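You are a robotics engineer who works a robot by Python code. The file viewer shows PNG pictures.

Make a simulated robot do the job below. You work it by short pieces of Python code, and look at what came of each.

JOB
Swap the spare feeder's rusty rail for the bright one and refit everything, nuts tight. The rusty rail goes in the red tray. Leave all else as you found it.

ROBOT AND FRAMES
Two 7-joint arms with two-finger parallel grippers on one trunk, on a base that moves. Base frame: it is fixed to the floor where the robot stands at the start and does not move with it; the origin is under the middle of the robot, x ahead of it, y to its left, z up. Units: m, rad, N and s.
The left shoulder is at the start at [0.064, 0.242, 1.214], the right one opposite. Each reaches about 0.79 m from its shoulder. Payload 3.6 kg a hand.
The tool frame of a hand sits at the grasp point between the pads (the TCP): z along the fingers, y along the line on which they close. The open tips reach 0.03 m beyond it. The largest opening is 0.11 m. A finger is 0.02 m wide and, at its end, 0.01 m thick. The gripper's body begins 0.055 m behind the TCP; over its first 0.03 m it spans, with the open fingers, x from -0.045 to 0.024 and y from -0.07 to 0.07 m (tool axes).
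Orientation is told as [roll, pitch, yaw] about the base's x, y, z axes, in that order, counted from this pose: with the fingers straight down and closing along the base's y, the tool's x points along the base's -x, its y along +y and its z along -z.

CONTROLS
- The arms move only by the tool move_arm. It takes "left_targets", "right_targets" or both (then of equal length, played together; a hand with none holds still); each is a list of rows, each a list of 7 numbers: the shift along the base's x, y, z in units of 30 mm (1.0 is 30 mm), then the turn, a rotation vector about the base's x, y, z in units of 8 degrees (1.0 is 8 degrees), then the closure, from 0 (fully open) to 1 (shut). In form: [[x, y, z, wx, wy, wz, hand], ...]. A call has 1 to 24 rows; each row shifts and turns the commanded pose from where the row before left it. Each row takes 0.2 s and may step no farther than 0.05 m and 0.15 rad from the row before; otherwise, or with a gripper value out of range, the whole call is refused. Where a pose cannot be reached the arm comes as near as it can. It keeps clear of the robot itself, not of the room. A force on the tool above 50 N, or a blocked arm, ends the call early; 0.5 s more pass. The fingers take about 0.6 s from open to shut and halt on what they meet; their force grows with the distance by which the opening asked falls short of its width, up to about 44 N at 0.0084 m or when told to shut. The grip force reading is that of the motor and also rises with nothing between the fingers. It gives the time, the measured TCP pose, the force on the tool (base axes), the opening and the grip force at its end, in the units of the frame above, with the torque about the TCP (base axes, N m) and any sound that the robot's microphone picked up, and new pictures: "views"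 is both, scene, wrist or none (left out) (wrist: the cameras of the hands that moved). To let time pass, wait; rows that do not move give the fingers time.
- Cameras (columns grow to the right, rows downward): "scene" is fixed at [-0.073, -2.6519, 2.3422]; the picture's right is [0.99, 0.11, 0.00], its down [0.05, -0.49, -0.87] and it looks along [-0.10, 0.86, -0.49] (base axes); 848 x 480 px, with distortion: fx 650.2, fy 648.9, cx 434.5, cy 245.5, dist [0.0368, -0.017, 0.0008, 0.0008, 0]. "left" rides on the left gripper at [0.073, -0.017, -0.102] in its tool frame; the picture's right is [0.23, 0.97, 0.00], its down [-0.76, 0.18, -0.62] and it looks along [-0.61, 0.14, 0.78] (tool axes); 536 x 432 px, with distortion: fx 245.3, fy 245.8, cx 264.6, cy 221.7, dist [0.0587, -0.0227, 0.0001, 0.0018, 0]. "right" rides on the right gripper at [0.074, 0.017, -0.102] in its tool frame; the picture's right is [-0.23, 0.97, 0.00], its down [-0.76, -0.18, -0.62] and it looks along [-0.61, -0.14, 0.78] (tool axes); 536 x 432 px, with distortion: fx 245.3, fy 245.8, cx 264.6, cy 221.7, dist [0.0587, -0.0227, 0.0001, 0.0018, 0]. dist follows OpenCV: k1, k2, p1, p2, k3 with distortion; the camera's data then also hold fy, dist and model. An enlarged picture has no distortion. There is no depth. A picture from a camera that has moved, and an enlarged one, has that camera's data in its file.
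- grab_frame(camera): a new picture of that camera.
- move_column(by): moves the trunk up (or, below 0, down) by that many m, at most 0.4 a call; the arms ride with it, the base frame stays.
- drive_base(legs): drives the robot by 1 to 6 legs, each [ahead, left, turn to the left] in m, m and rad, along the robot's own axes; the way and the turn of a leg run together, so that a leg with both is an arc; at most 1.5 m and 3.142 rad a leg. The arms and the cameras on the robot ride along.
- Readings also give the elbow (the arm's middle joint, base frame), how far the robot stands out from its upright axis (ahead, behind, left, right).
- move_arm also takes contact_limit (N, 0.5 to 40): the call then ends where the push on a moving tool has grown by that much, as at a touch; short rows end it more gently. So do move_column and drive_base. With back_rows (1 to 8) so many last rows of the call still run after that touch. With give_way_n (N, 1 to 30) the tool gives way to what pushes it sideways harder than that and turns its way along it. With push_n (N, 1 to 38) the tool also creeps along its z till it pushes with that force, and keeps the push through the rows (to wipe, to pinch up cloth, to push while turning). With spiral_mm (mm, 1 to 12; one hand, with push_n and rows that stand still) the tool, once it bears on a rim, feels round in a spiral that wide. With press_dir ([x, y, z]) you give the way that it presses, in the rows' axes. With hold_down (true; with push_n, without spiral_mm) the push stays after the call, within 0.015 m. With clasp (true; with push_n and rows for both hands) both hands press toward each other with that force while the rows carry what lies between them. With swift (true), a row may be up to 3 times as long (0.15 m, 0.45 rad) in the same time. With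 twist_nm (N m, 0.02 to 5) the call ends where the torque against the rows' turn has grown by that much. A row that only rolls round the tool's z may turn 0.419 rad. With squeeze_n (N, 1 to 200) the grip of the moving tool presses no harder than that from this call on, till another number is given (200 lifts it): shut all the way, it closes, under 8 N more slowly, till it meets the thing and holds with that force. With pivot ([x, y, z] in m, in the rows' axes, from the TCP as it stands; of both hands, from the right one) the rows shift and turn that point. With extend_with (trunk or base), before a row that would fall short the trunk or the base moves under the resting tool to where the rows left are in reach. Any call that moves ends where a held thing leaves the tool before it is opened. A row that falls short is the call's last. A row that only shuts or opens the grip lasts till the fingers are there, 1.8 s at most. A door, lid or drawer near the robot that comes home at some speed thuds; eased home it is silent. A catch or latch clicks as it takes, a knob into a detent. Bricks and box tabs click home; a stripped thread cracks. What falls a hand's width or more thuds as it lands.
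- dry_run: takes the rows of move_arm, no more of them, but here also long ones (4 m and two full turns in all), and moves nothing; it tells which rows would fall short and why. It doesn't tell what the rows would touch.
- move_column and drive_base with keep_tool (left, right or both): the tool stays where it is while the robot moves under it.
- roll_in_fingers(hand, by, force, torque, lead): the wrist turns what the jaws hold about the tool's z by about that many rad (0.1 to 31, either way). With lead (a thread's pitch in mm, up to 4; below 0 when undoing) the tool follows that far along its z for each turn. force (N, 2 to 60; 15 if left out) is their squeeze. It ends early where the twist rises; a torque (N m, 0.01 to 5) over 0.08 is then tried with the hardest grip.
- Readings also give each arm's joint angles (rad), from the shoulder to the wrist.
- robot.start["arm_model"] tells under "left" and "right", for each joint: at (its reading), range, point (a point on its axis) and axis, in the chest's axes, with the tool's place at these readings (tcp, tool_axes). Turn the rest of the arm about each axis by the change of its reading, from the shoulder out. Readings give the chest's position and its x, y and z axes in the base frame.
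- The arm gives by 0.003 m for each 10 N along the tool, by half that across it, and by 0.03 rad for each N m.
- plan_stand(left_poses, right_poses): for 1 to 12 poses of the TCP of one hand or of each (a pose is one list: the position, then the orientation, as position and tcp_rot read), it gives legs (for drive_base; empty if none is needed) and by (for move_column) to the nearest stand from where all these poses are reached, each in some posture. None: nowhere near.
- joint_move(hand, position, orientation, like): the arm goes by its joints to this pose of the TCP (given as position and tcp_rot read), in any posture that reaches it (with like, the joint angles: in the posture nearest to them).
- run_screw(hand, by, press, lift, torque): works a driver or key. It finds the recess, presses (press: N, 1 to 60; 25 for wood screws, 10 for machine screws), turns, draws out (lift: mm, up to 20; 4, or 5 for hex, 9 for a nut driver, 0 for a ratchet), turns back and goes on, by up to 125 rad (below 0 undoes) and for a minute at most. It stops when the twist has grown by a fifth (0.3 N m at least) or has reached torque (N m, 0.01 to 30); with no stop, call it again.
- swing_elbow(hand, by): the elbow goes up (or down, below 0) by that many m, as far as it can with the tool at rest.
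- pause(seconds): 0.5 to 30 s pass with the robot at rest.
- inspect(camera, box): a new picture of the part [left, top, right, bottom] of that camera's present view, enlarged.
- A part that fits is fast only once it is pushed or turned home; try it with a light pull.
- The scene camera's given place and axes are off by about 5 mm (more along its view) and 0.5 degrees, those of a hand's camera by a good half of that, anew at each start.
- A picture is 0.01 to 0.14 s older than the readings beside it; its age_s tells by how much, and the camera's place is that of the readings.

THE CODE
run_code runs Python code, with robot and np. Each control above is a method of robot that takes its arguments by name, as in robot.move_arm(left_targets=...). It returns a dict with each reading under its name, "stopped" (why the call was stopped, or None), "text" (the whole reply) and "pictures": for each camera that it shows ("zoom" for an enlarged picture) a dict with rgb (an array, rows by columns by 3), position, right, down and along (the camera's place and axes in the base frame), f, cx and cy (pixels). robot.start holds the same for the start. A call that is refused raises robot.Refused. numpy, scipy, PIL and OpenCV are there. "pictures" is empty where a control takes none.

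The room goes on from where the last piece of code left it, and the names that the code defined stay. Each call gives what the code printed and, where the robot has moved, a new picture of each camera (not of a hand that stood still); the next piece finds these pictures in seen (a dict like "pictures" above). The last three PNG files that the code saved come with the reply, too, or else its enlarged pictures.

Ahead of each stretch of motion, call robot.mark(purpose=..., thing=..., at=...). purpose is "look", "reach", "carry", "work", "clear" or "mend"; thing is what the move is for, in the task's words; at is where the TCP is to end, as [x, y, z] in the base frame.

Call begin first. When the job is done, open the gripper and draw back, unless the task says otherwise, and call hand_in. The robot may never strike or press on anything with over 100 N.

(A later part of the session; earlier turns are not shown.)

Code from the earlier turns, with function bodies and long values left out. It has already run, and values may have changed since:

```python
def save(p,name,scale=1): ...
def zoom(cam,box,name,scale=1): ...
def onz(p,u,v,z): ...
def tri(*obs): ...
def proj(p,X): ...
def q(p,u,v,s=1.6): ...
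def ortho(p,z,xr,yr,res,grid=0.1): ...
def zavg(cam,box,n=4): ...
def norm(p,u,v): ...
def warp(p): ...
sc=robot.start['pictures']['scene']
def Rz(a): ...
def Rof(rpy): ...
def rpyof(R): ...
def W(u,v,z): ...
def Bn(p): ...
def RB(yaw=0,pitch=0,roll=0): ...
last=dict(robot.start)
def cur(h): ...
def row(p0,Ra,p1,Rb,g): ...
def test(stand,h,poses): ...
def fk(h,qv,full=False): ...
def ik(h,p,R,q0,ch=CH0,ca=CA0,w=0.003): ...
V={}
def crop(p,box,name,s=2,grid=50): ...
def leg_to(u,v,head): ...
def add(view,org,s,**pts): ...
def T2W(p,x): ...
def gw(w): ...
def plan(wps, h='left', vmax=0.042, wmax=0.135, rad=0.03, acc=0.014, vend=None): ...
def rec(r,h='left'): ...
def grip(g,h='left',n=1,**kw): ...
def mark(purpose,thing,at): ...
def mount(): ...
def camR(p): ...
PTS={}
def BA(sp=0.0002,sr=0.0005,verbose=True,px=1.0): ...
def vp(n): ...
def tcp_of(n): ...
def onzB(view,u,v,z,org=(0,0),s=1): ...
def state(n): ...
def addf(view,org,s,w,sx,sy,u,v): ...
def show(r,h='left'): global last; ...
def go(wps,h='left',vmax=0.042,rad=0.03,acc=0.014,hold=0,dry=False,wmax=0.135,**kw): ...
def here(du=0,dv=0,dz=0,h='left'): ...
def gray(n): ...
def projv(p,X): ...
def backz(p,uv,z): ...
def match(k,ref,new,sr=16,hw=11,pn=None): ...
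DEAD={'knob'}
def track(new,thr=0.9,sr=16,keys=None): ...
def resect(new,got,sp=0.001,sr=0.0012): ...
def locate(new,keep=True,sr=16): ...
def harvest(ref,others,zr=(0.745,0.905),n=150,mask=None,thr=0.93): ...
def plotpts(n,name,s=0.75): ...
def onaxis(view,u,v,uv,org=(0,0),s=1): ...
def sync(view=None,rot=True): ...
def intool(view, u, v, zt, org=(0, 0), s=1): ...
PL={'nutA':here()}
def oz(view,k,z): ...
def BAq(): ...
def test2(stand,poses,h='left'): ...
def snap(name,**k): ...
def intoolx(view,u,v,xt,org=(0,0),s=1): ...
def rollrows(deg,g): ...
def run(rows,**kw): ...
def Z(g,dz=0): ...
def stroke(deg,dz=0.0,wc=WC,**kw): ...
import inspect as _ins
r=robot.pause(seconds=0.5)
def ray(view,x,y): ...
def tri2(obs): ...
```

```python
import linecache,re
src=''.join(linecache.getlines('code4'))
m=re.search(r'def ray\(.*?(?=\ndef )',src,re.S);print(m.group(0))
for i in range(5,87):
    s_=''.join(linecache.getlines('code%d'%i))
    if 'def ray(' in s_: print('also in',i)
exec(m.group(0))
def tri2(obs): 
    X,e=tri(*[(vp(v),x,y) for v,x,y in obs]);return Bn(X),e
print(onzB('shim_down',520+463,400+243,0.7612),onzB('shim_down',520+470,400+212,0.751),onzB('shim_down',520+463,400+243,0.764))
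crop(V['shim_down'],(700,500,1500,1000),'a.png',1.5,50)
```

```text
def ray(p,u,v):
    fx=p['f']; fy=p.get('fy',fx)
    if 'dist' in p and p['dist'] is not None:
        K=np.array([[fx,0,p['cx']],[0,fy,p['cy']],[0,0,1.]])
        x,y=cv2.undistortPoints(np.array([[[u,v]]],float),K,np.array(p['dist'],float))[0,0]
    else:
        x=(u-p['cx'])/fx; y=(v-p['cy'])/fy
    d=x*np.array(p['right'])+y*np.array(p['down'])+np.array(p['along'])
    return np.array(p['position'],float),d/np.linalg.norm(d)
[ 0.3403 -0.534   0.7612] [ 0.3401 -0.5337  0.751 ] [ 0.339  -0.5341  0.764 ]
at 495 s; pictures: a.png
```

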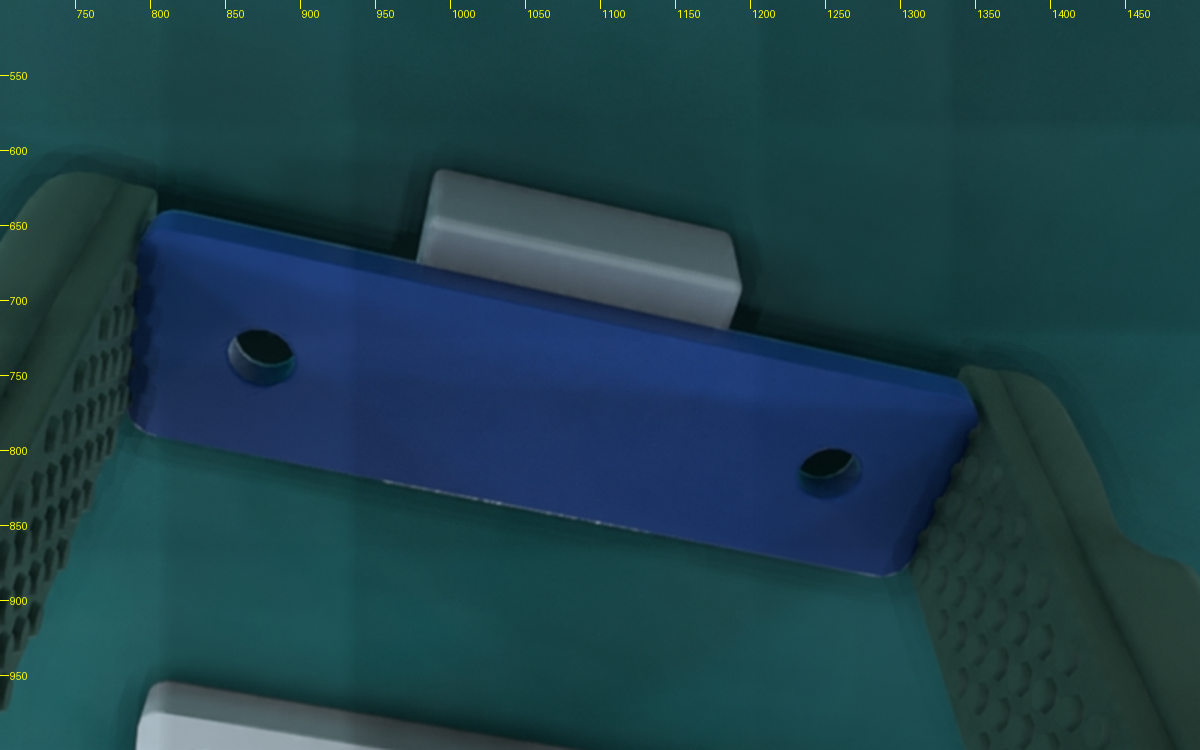

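```python
PL['shim']=here()
mark('clear','blue shim',(0.355,-0.5185,0.83))
grip(gw(0.091),n=2)
snap('shim_rel',box=(130,100,400,260))
mark('reach','rusty rail',(0.453,-0.3186,0.852))
r=go([((0.355,-0.5185,0.835),None,gw(0.091)),((0.385,-0.39,0.92),None,gw(0.04)),((0.43,-0.3186,0.918),RB(0.37),gw(0.027)),((0.453,-0.3186,0.888),None,None)],vmax=0.035,rad=0.03,hold=3)
snap('s35');locate('s35');crop(V['s35'],(600,200,1600,1100),'a.png',1.2,100);crop(V['shim_rel'],(0,0,1080,640),'b.png',0.6,100)
```

```text
t 496.2 stop None uvz [ 0.3533 -0.5173  0.7869] rpy [-0.06 -0.06  0.4 ] F [-0.7 -0.1  0.3] T [-0.01  0.    0.02] w 0.0912 g 0.1
t 499.5 stop None uvz [ 0.453  -0.3187  0.8867] rpy [0.06 0.   0.46] F [0.3 0.2 0. ] T [ 0.03 -0.03  0.01] w 0.027 g 0.0
s35 n 21 / 25 rms 0.66 corr [-0.4  0.2 -1.3  0.1 -0.8 -0.8]
s35 tcp [ 0.4522 -0.3193  0.8865] rpy [ 0.03 -0.12  0.44] tip [ 0.4523 -0.3193  0.8581] cmd [ 0.453  -0.3186  0.888 ] [0.   0.   0.37]
at 499 s; pictures: scene, left, a.png, b.png
```

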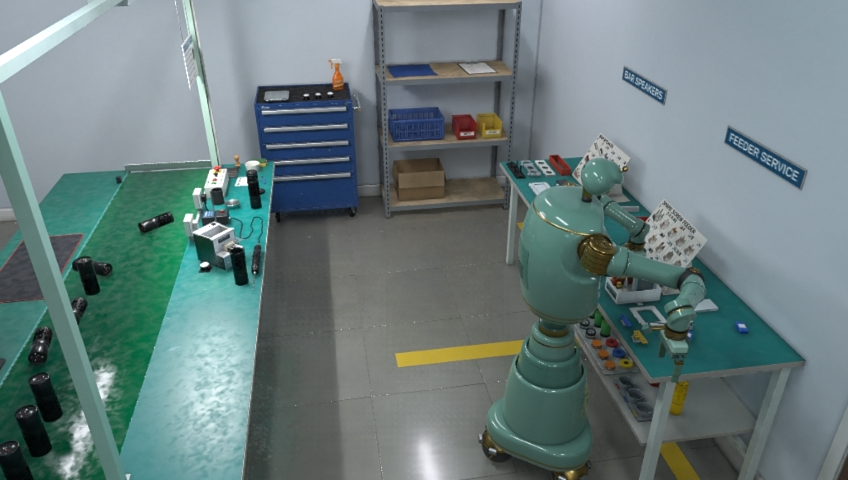

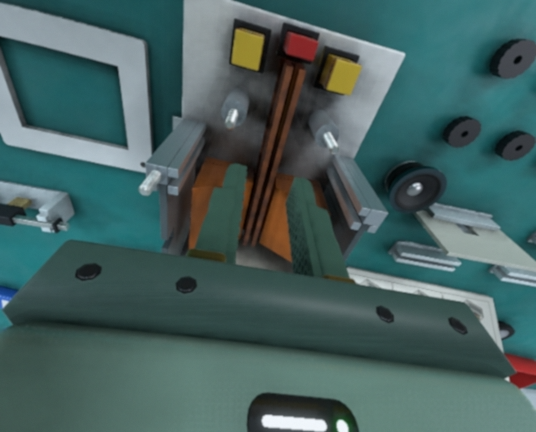

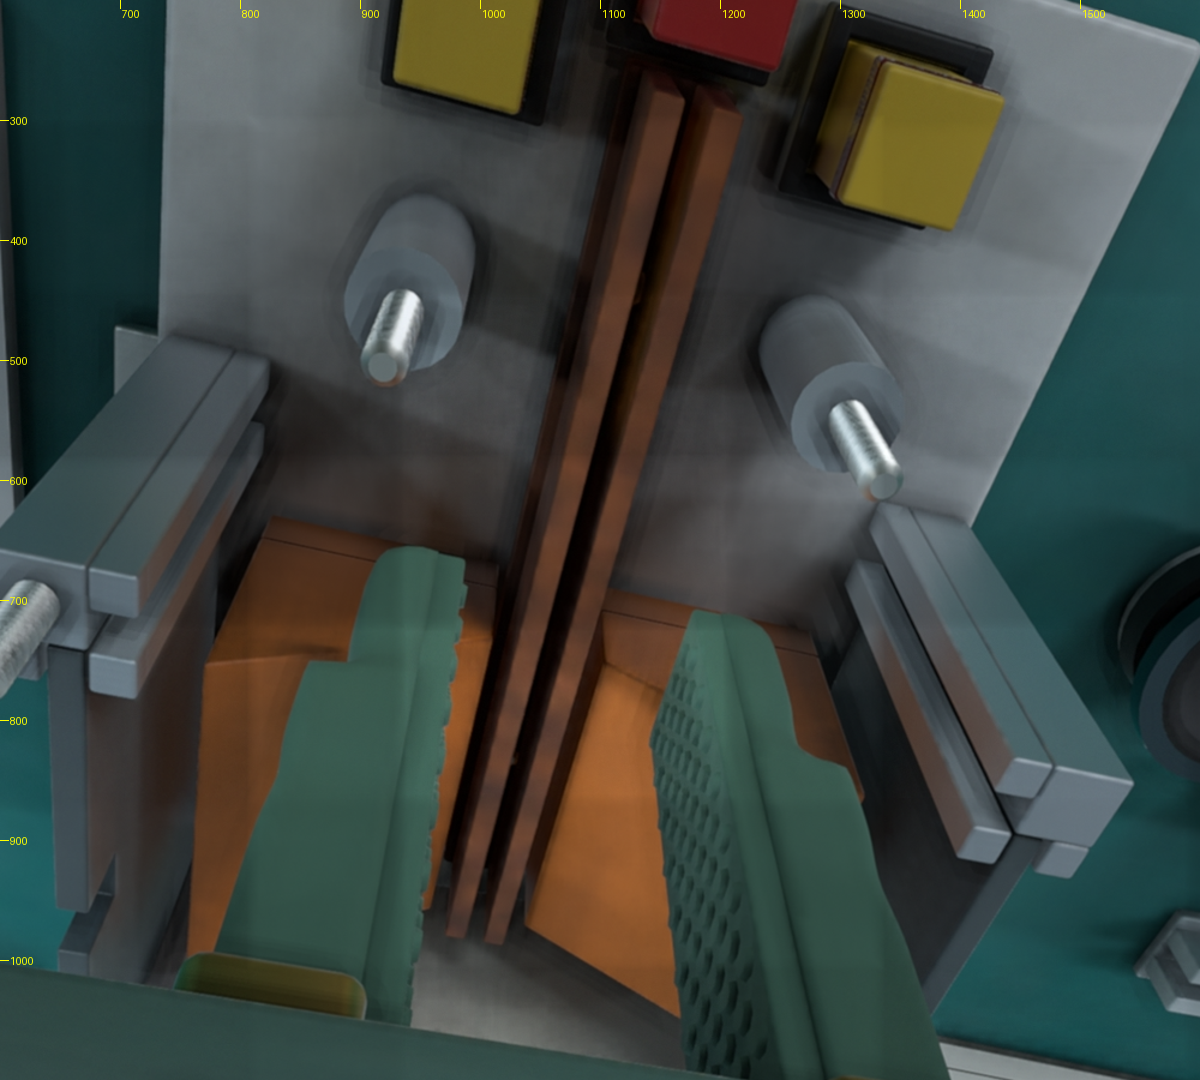

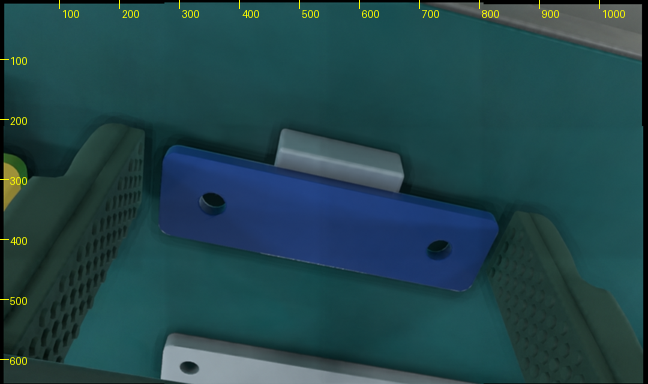

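```python
def bright(p,gam=0.55):
    q=dict(p);q['rgb']=(255*(p['rgb']/255.)**gam).astype(np.uint8);return q
z1=robot.inspect(camera='left',box=[255,45,345,117])['pictures']['zoom'];save(bright(z1),'a.png',2)
z2=robot.inspect(camera='left',box=[210,180,300,252])['pictures']['zoom'];save(bright(z2),'b.png',2)
for nm,(x,y) in dict(FR=(651,90),FL=(742,112),RR=(446,936),RL=(503,945)).items(): print(nm,onzB('s35',x,y,0.84,(600,200),1.2))
print('wedge',onzB('s35',270,517,0.8105,(600,200),1.2),onzB('s35',607,588,0.8105,(600,200),1.2))
z=zoom('scene',[625,190,715,270],'c.png',1)
```

```text
FR [ 0.3936 -0.3241  0.84  ]
FL [ 0.3932 -0.314   0.84  ]
RR [ 0.522  -0.3227  0.84  ]
RL [ 0.5218 -0.3127  0.84  ]
wedge [ 0.4664 -0.3636  0.8105] [ 0.4657 -0.3082  0.8105]
at 499 s; pictures: a.png, b.png, c.png
```

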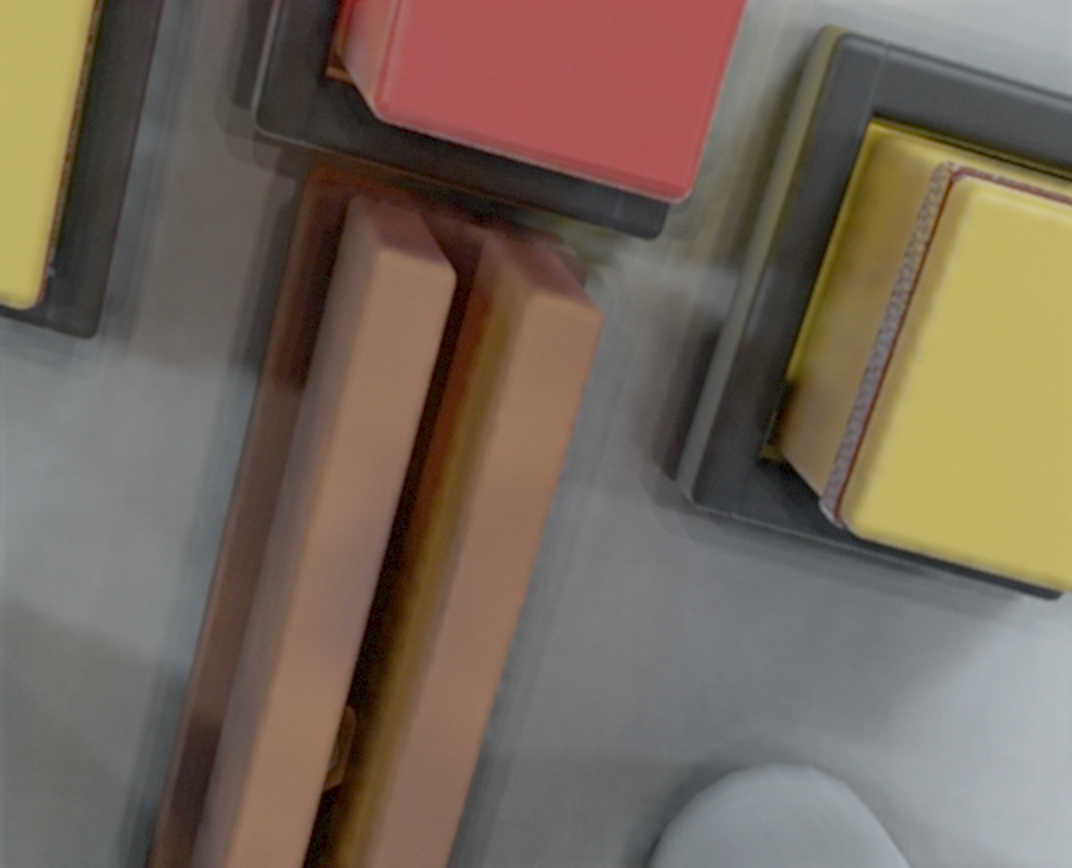

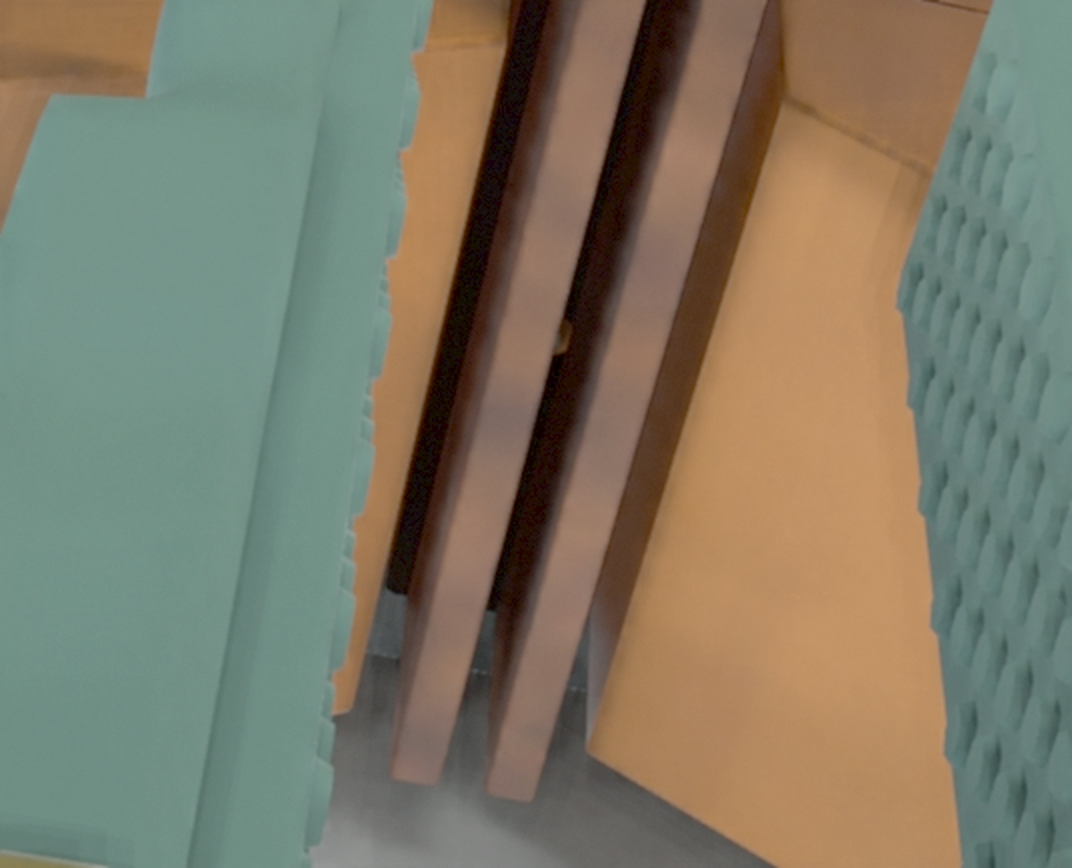

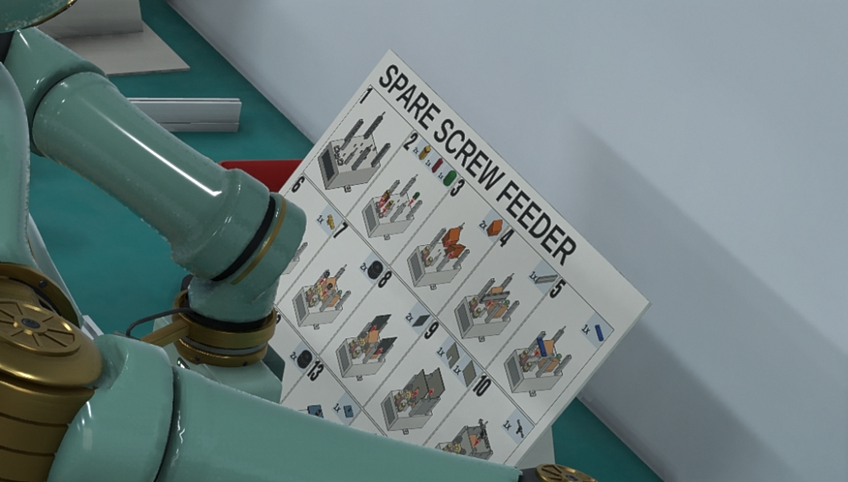

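```python
r=go([((0.4532,-0.3182,0.853),RB(0.4),None)],vmax=0.01,acc=0.005,hold=2)
grip(1.0,n=2,squeeze_n=200)
snap('rail_grip');locate('rail_grip');crop(V['rail_grip'],(600,0,1600,1100),'a.png',1.0,100)
```

```text
t 500.9 stop None uvz [ 0.4534 -0.3171  0.8516] rpy [0.06 0.   0.46] F [-0.4  0.6  0.6] T [-0.03  0.01  0.  ] w 0.027 g 0.1
t 501.7 stop None uvz [ 0.452  -0.3183  0.851 ] rpy [0.06 0.   0.46] F [0.5 0.1 0.5] T [ 0.02 -0.04  0.01] w 0.0095 g 43.8
rail_grip n 16 / 20 rms 0.79 corr [-0.   0.3 -0.2  0.8 -1.2 -1. ]
rail_grip tcp [ 0.4531 -0.3182  0.8515] rpy [0.02 0.03 0.4 ] tip [ 0.4531 -0.3182  0.8231] cmd [ 0.4532 -0.3182  0.853 ] [0.  0.  0.4]
at 502 s; pictures: scene, left, a.png
```

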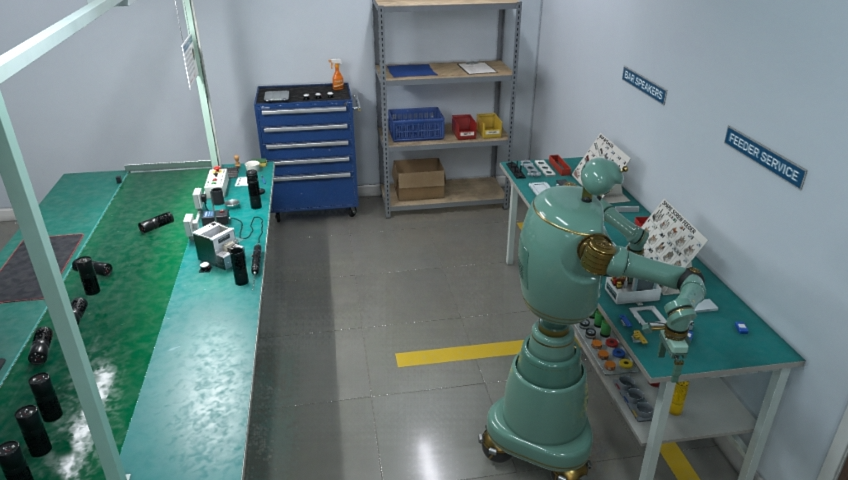

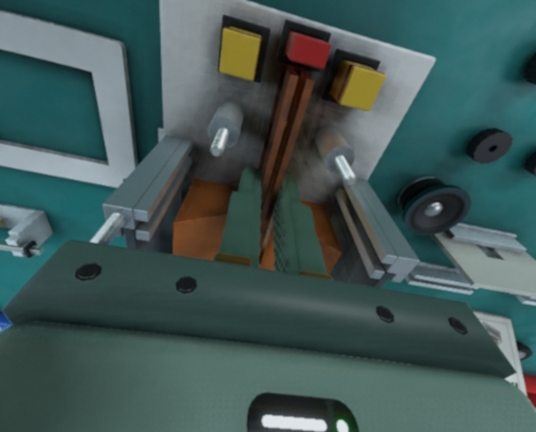

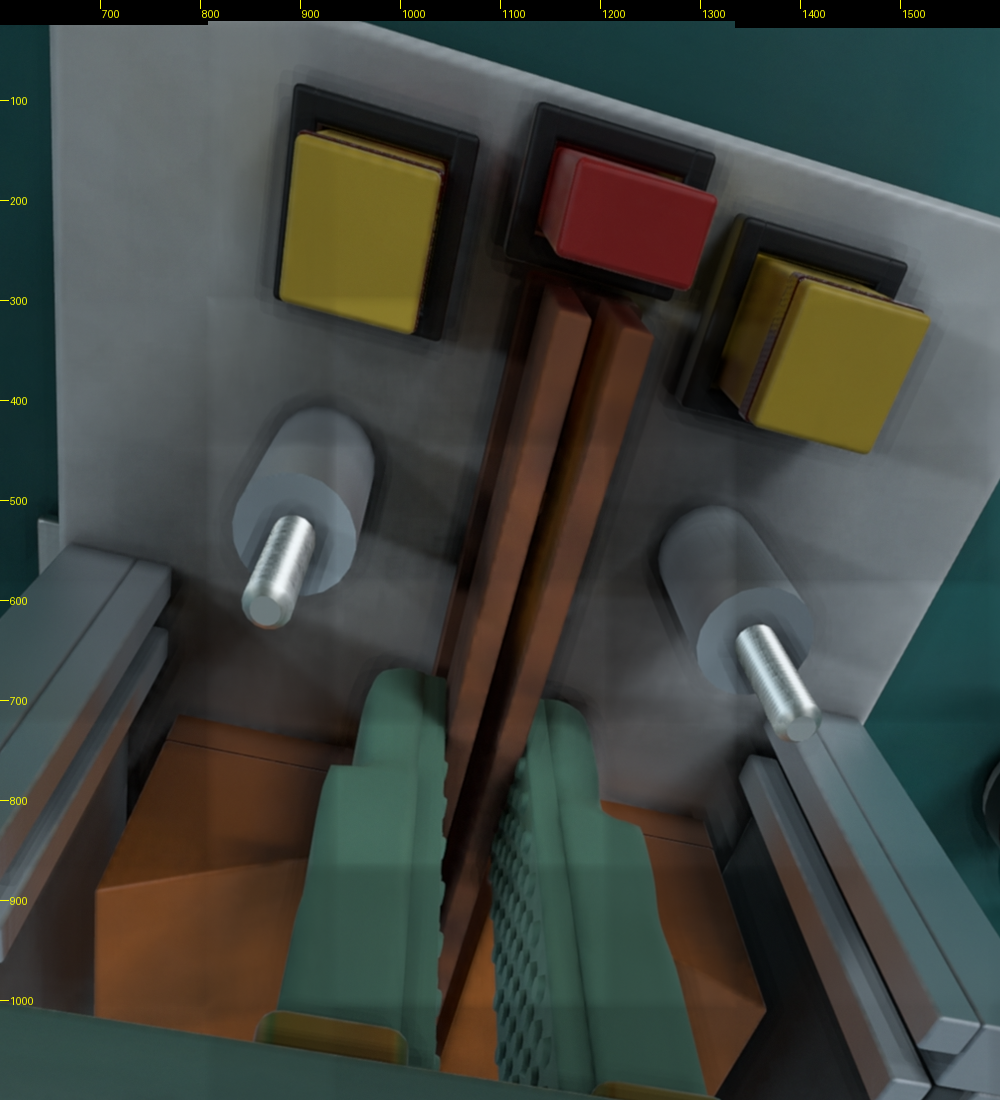

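```python
print([k for k in PTS if 'rail' in k.lower()], type(DEAD))
for k in ('railRL','railRR'):
    (DEAD.add(k) if isinstance(DEAD,set) else DEAD.append(k))
mark('carry','rusty rail',(0.453,-0.3182,0.915))
r=go([((0.4532,-0.3182,0.915),None,None)],vmax=0.005,acc=0.002,contact_limit=20)
snap('rail_up');locate('rail_up');crop(V['rail_up'],(600,0,1600,1100),'a.png',1.0,100)
```

```text
['railRL', 'railRR'] <class 'set'>
t 505.1 stop None uvz [ 0.4519 -0.317   0.9133] rpy [0.06 0.   0.46] F [-0.5  0.4 -2.2] T [-0.01  0.   -0.03] w 0.0095 g 44.3
rail_up n 26 / 29 rms 0.65 corr [-1.  -0.2 -0.5 -1.   0.4  0.7]
rail_up tcp [ 0.4528 -0.3168  0.9131] rpy [0.03 0.04 0.42] tip [ 0.4528 -0.3167  0.8847] cmd [ 0.4532 -0.3182  0.915 ] [0.  0.  0.4]
at 505 s; pictures: scene, left, a.png
```

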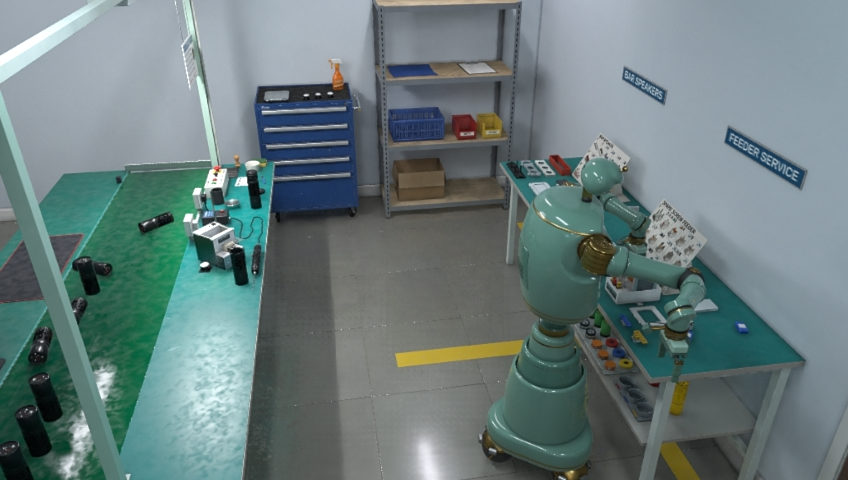

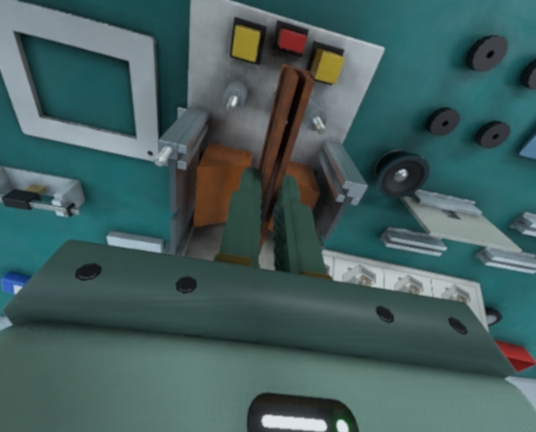

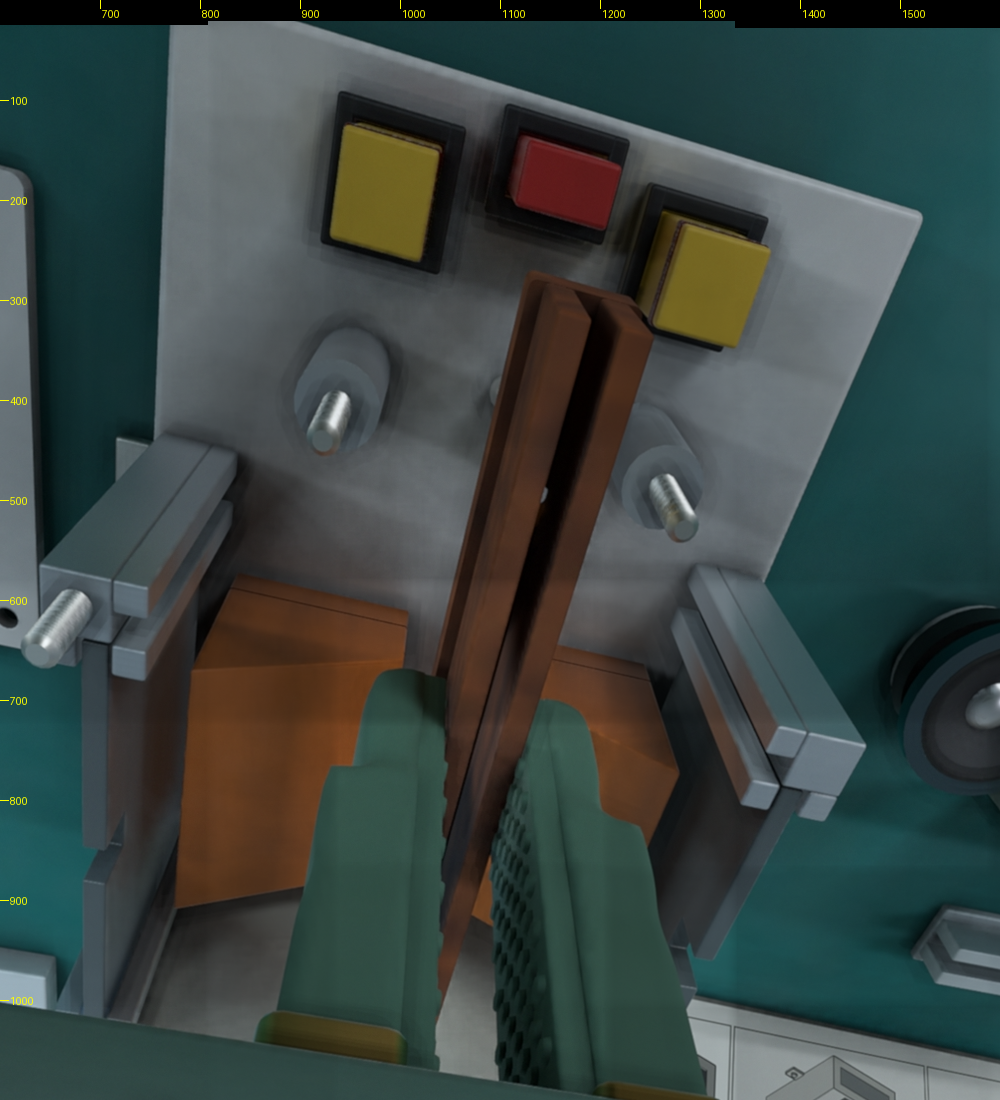

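```python
print(last['text'] if 'text' in last else '')
print([ (k,Bn(V[k]['position'])) for k in ('start','s1','s2','s3')])
print(robot.start.keys())
save(V['start'],'a.png',0.6)
save(robot.start['pictures']['scene'],'b.png',1.6)
z=zoom('scene',[490,130,730,266],'c.png',1.6)
```

```text
time: 505.1
left_position: [0.5208, -0.1829, 0.9133]
left_tcp_rot: [0.001, 0.0, 0.282]
left_ft_force: [-0.6, 0.2, -2.2]
left_wrist_torque: [-0.01, 0.0, -0.03]
left_width: 0.0095
left_grip_force: 44.3
left_joint angles: [1.138, 0.958, -1.34, 2.218, 1.803, -1.916, 1.988]
left_elbow: [0.3615, 0.0591, 1.115]
right_position: [0.4941, -0.969, 1.0162]
right_tcp_rot: [0.0, 0.002, 0.134]
right_ft_force: [0.2, 0.1, 0.2]
right_wrist_torque: [0.01, 0.0, -0.03]
right_width: 0.1101
right_grip_force: 0.1
right_joint angles: [1.484, 0.11, 1.478, 2.073, 0.916, 2.213, 0.197]
right_elbow: [0.594, -0.701, 1.1499]
left joints allow a turn about the tool's z of: [5.061, -1.047]
trunk travel left (down, up): [-0.33, 0.433]
robot x, y, heading: [0.1904, -0.4445, 0.138]
stands out: [0.438, 0.285, 0.548, 0.626]
chest position: [0.2339, -0.4428, 1.2165]
chest axes: [[0.9835, 0.133, -0.1223], [-0.134, 0.991, 0.0], [0.1212, 0.0164, 0.9925]]
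[('start', array([ 0.264 , -0.0808,  1.1216])), ('s1', array([ 0.3445, -0.4082,  1.1213])), ('s2', array([ 0.4182, -0.3332,  1.0777])), ('s3', array([ 0.4225, -0.3373,  1.0287]))]
dict_keys(['stopped', 'text', 'time', 'left_position', 'left_tcp_rot', 'left_ft_force', 'left_wrist_torque', 'left_width', 'left_grip_force', 'left_joint angles', 'left_elbow', 'right_position', 'right_tcp_rot', 'right_ft_force', 'right_wrist_torque', 'right_width', 'right_grip_force', 'right_joint angles', 'right_elbow', 'trunk travel left (down, up)', 'robot x, y, heading', 'stands out', 'chest position', 'chest axes', 'pictures', 'arm_model'])
at 505 s; pictures: a.png, b.png, c.png
```

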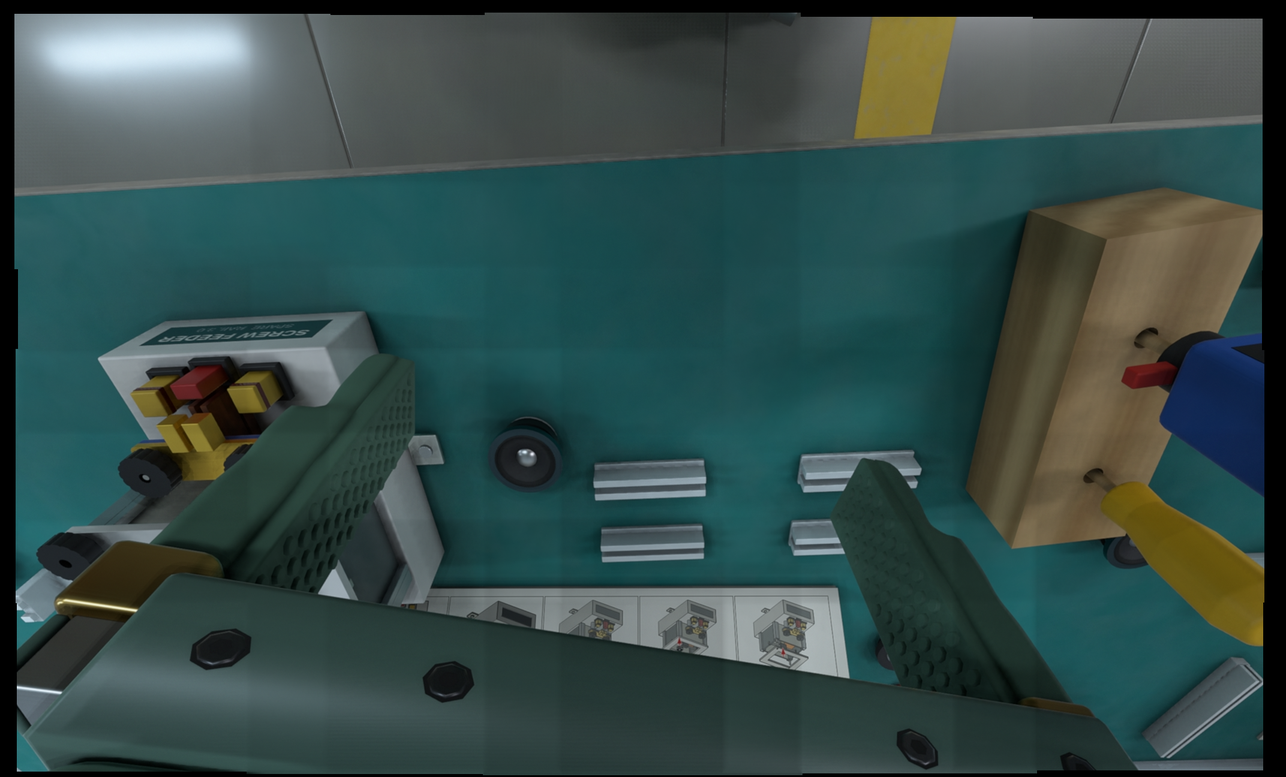

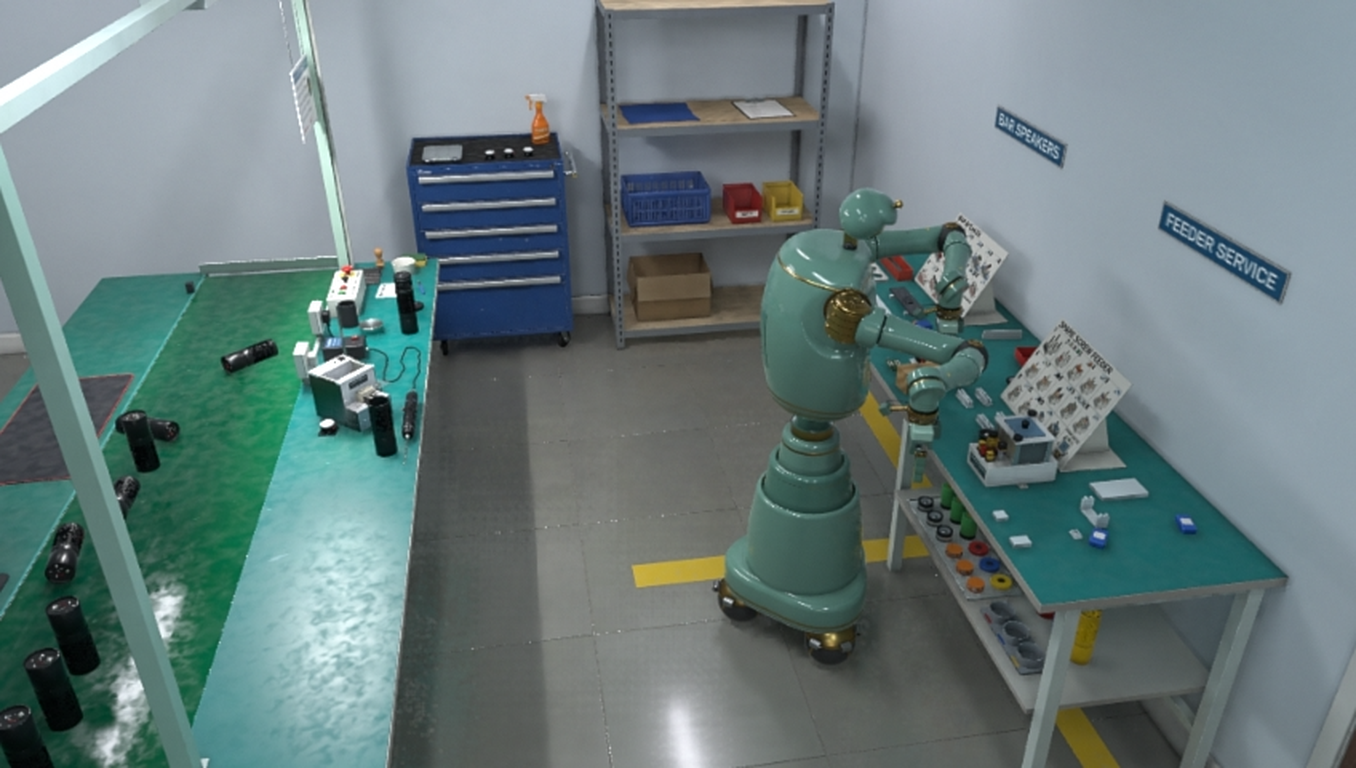

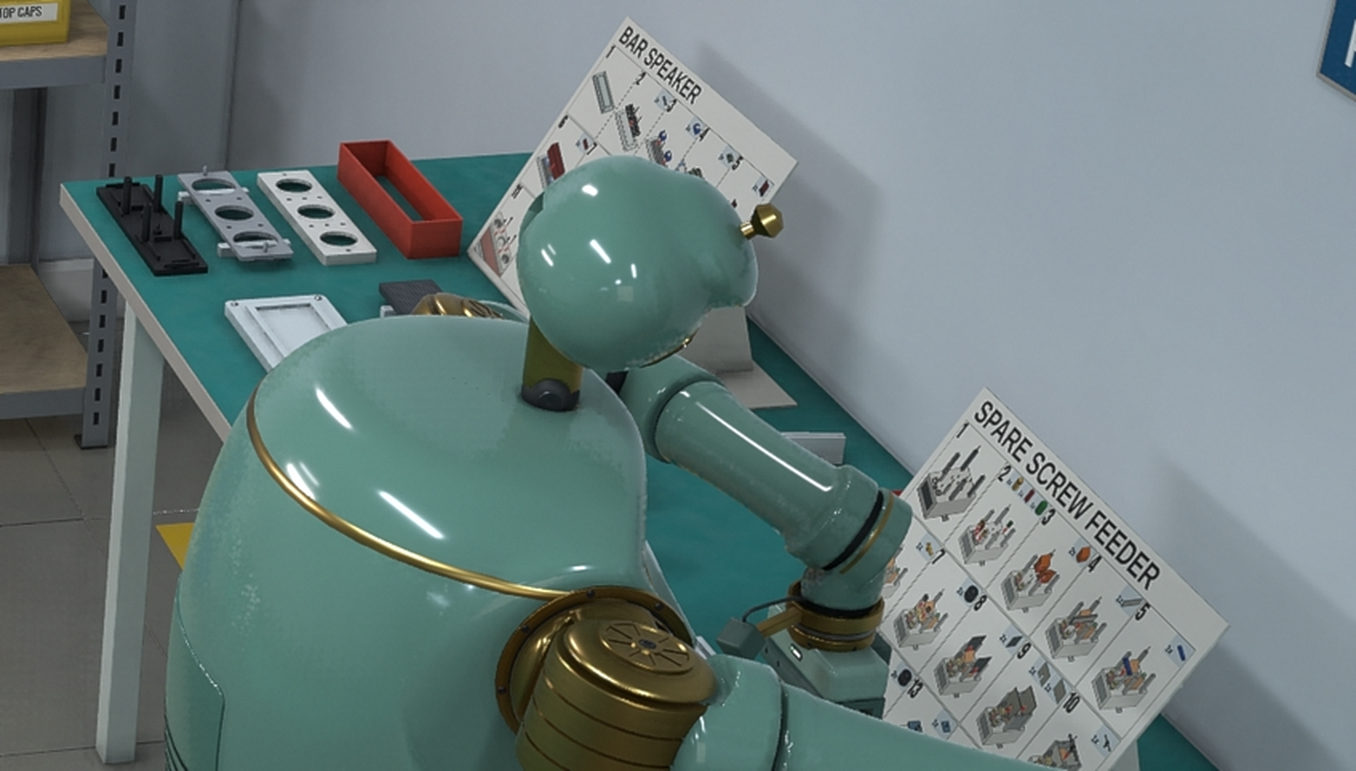

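```python
S=robot.start['pictures']
for k in ('left','right'): print(k,Bn(np.array(S[k]['position'])),Bn(np.array(robot.start[k+'_position'])))
save(S['left'],'a.png',2.2)
crop(V['start'],(1600,300,2144,1296),'b.png',1.2,100)
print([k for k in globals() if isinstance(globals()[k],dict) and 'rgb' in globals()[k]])
crop(V['s35'],(1700,800,2144,1296),'c.png',1.5,100)
```

```text
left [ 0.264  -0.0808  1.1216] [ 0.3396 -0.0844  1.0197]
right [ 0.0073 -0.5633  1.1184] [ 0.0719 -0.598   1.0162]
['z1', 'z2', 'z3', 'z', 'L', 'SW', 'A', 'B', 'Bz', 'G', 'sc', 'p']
at 505 s; pictures: a.png, b.png, c.png
```

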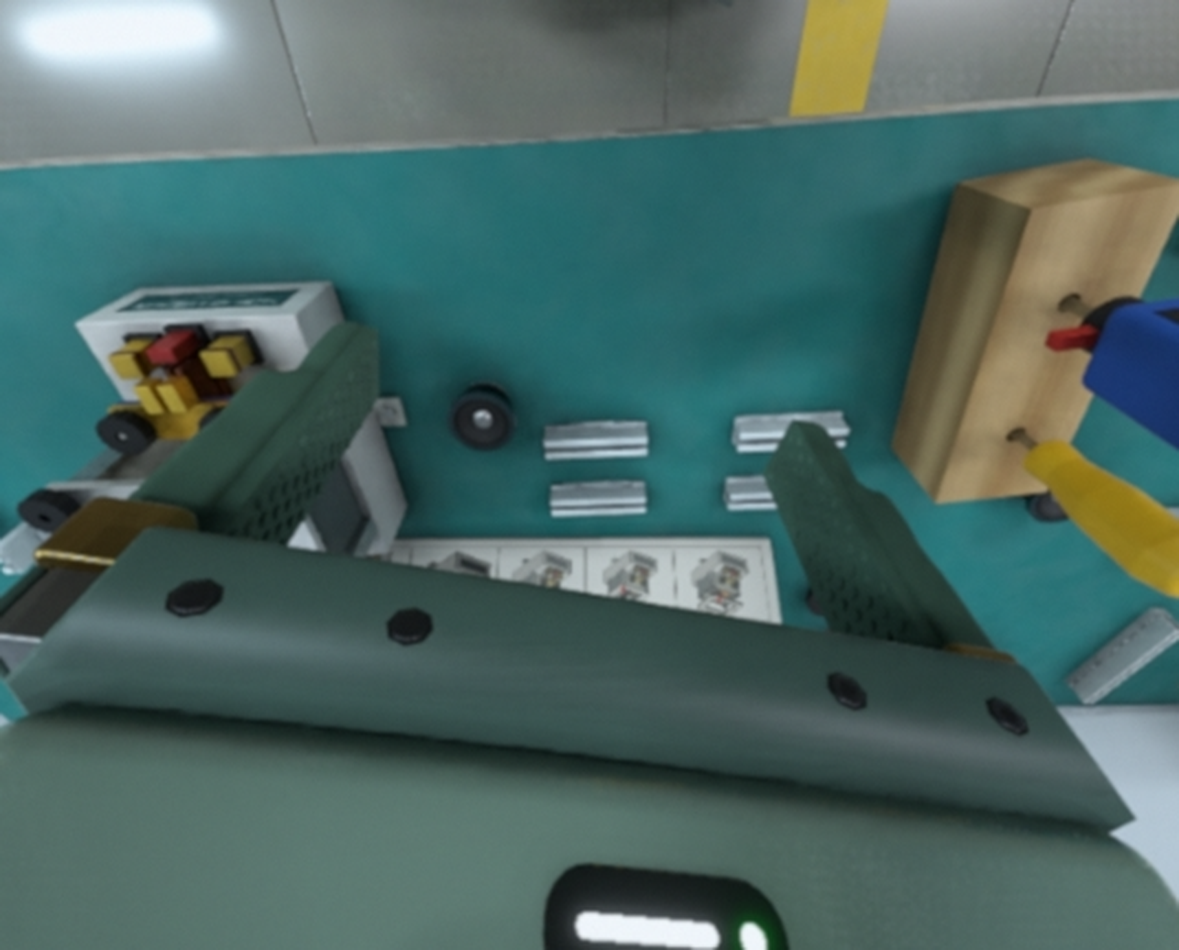

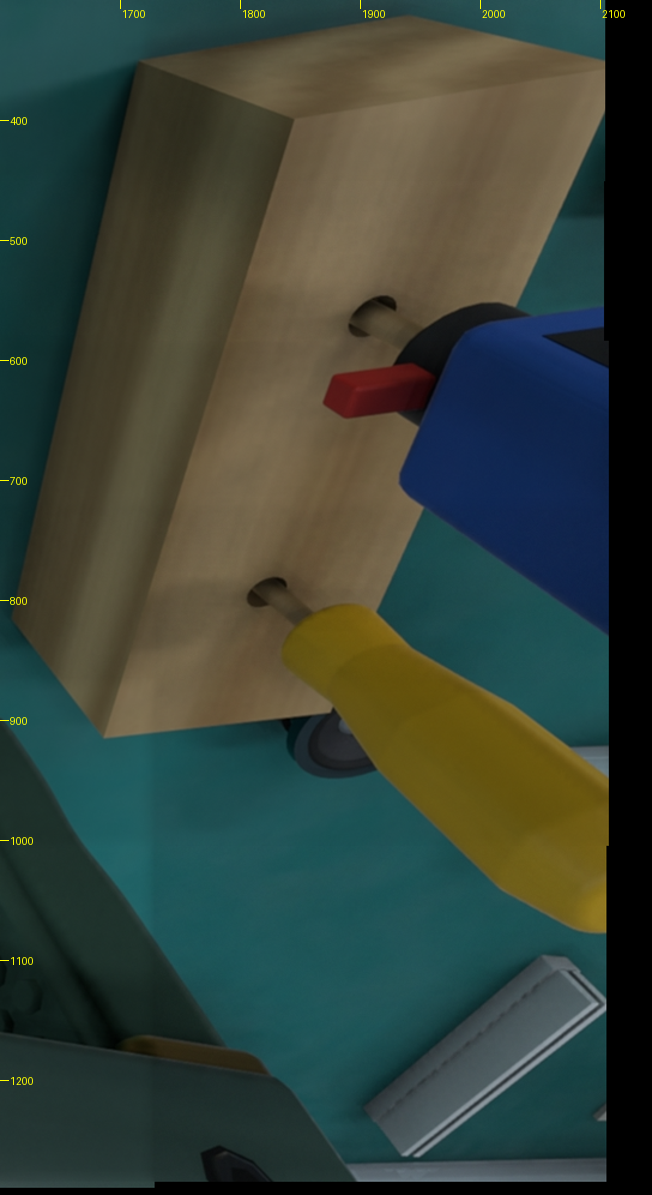

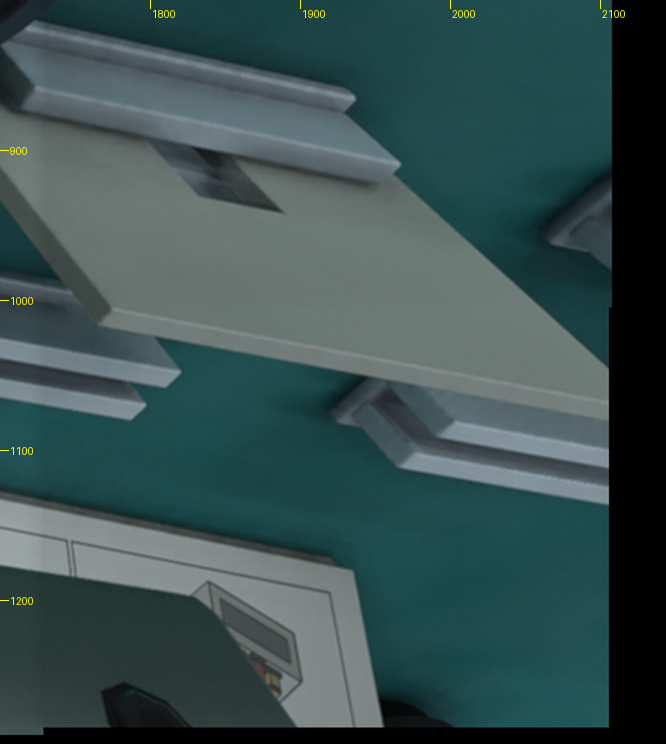

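```python
o=(1600,300);s=1.2
for nm,(x,y,zz) in dict(footNearR=(543,957,0.751),footFarR=(365,1106,0.751),topNear=(603,1000,0.7805),topFar=(408,1156,0.7805),blk0=(138,62,0.751),blk1=(12,615,0.751),blk2=(410,16,0.751),backedge=(450,1165,0.751),backedge2=(600,1160,0.751),spk=(330,740,0.775)).items():
    print(nm,onzB('start',x,y,zz,o,s))
for h in (0.80,0.81,0.82): print(h,onzB('start',293,120,h,o,s),onzB('start',372,316,h,o,s),onzB('start',266,592,h,o,s))
# tray in shim_up / rail_up
zz=robot.inspect(camera='left',box=[446,300,536,372])['pictures']['zoom'];save(zz,'a.png',2);ZT=zz
print(Bn(np.array(zz['position'])))
sc0=S['scene'];crop(sc0,(560,170,700,270),'b.png',8,10)
crop(sc if 'sc' in globals() else sc0,(0,0,848,480),'c.png',1.2,100)
```

```text
footNearR [0.7336 0.469  0.751 ]
footFarR [0.858  0.4454 0.751 ]
topNear [0.728  0.4699 0.7805]
topFar [0.8582 0.4483 0.7805]
blk0 [0.3366 0.1337 0.751 ]
blk1 [0.5233 0.1552 0.751 ]
blk2 [0.3284 0.2034 0.751 ]
backedge [0.9204 0.5232 0.751 ]
backedge2 [0.918  0.6056 0.751 ]
spk [0.5695 0.2784 0.775 ]
0.8 [0.3415 0.1483 0.8   ] [0.3927 0.1921 0.8   ] [0.4831 0.2025 0.8   ]
0.81 [0.3391 0.1411 0.81  ] [0.3887 0.1836 0.81  ] [0.4762 0.1937 0.81  ]
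0.82 [0.3367 0.134  0.82  ] [0.3846 0.1751 0.82  ] [0.4693 0.1848 0.82  ]
[ 0.3811 -0.3347  1.016 ]
at 505 s; pictures: a.png, b.png, c.png
```

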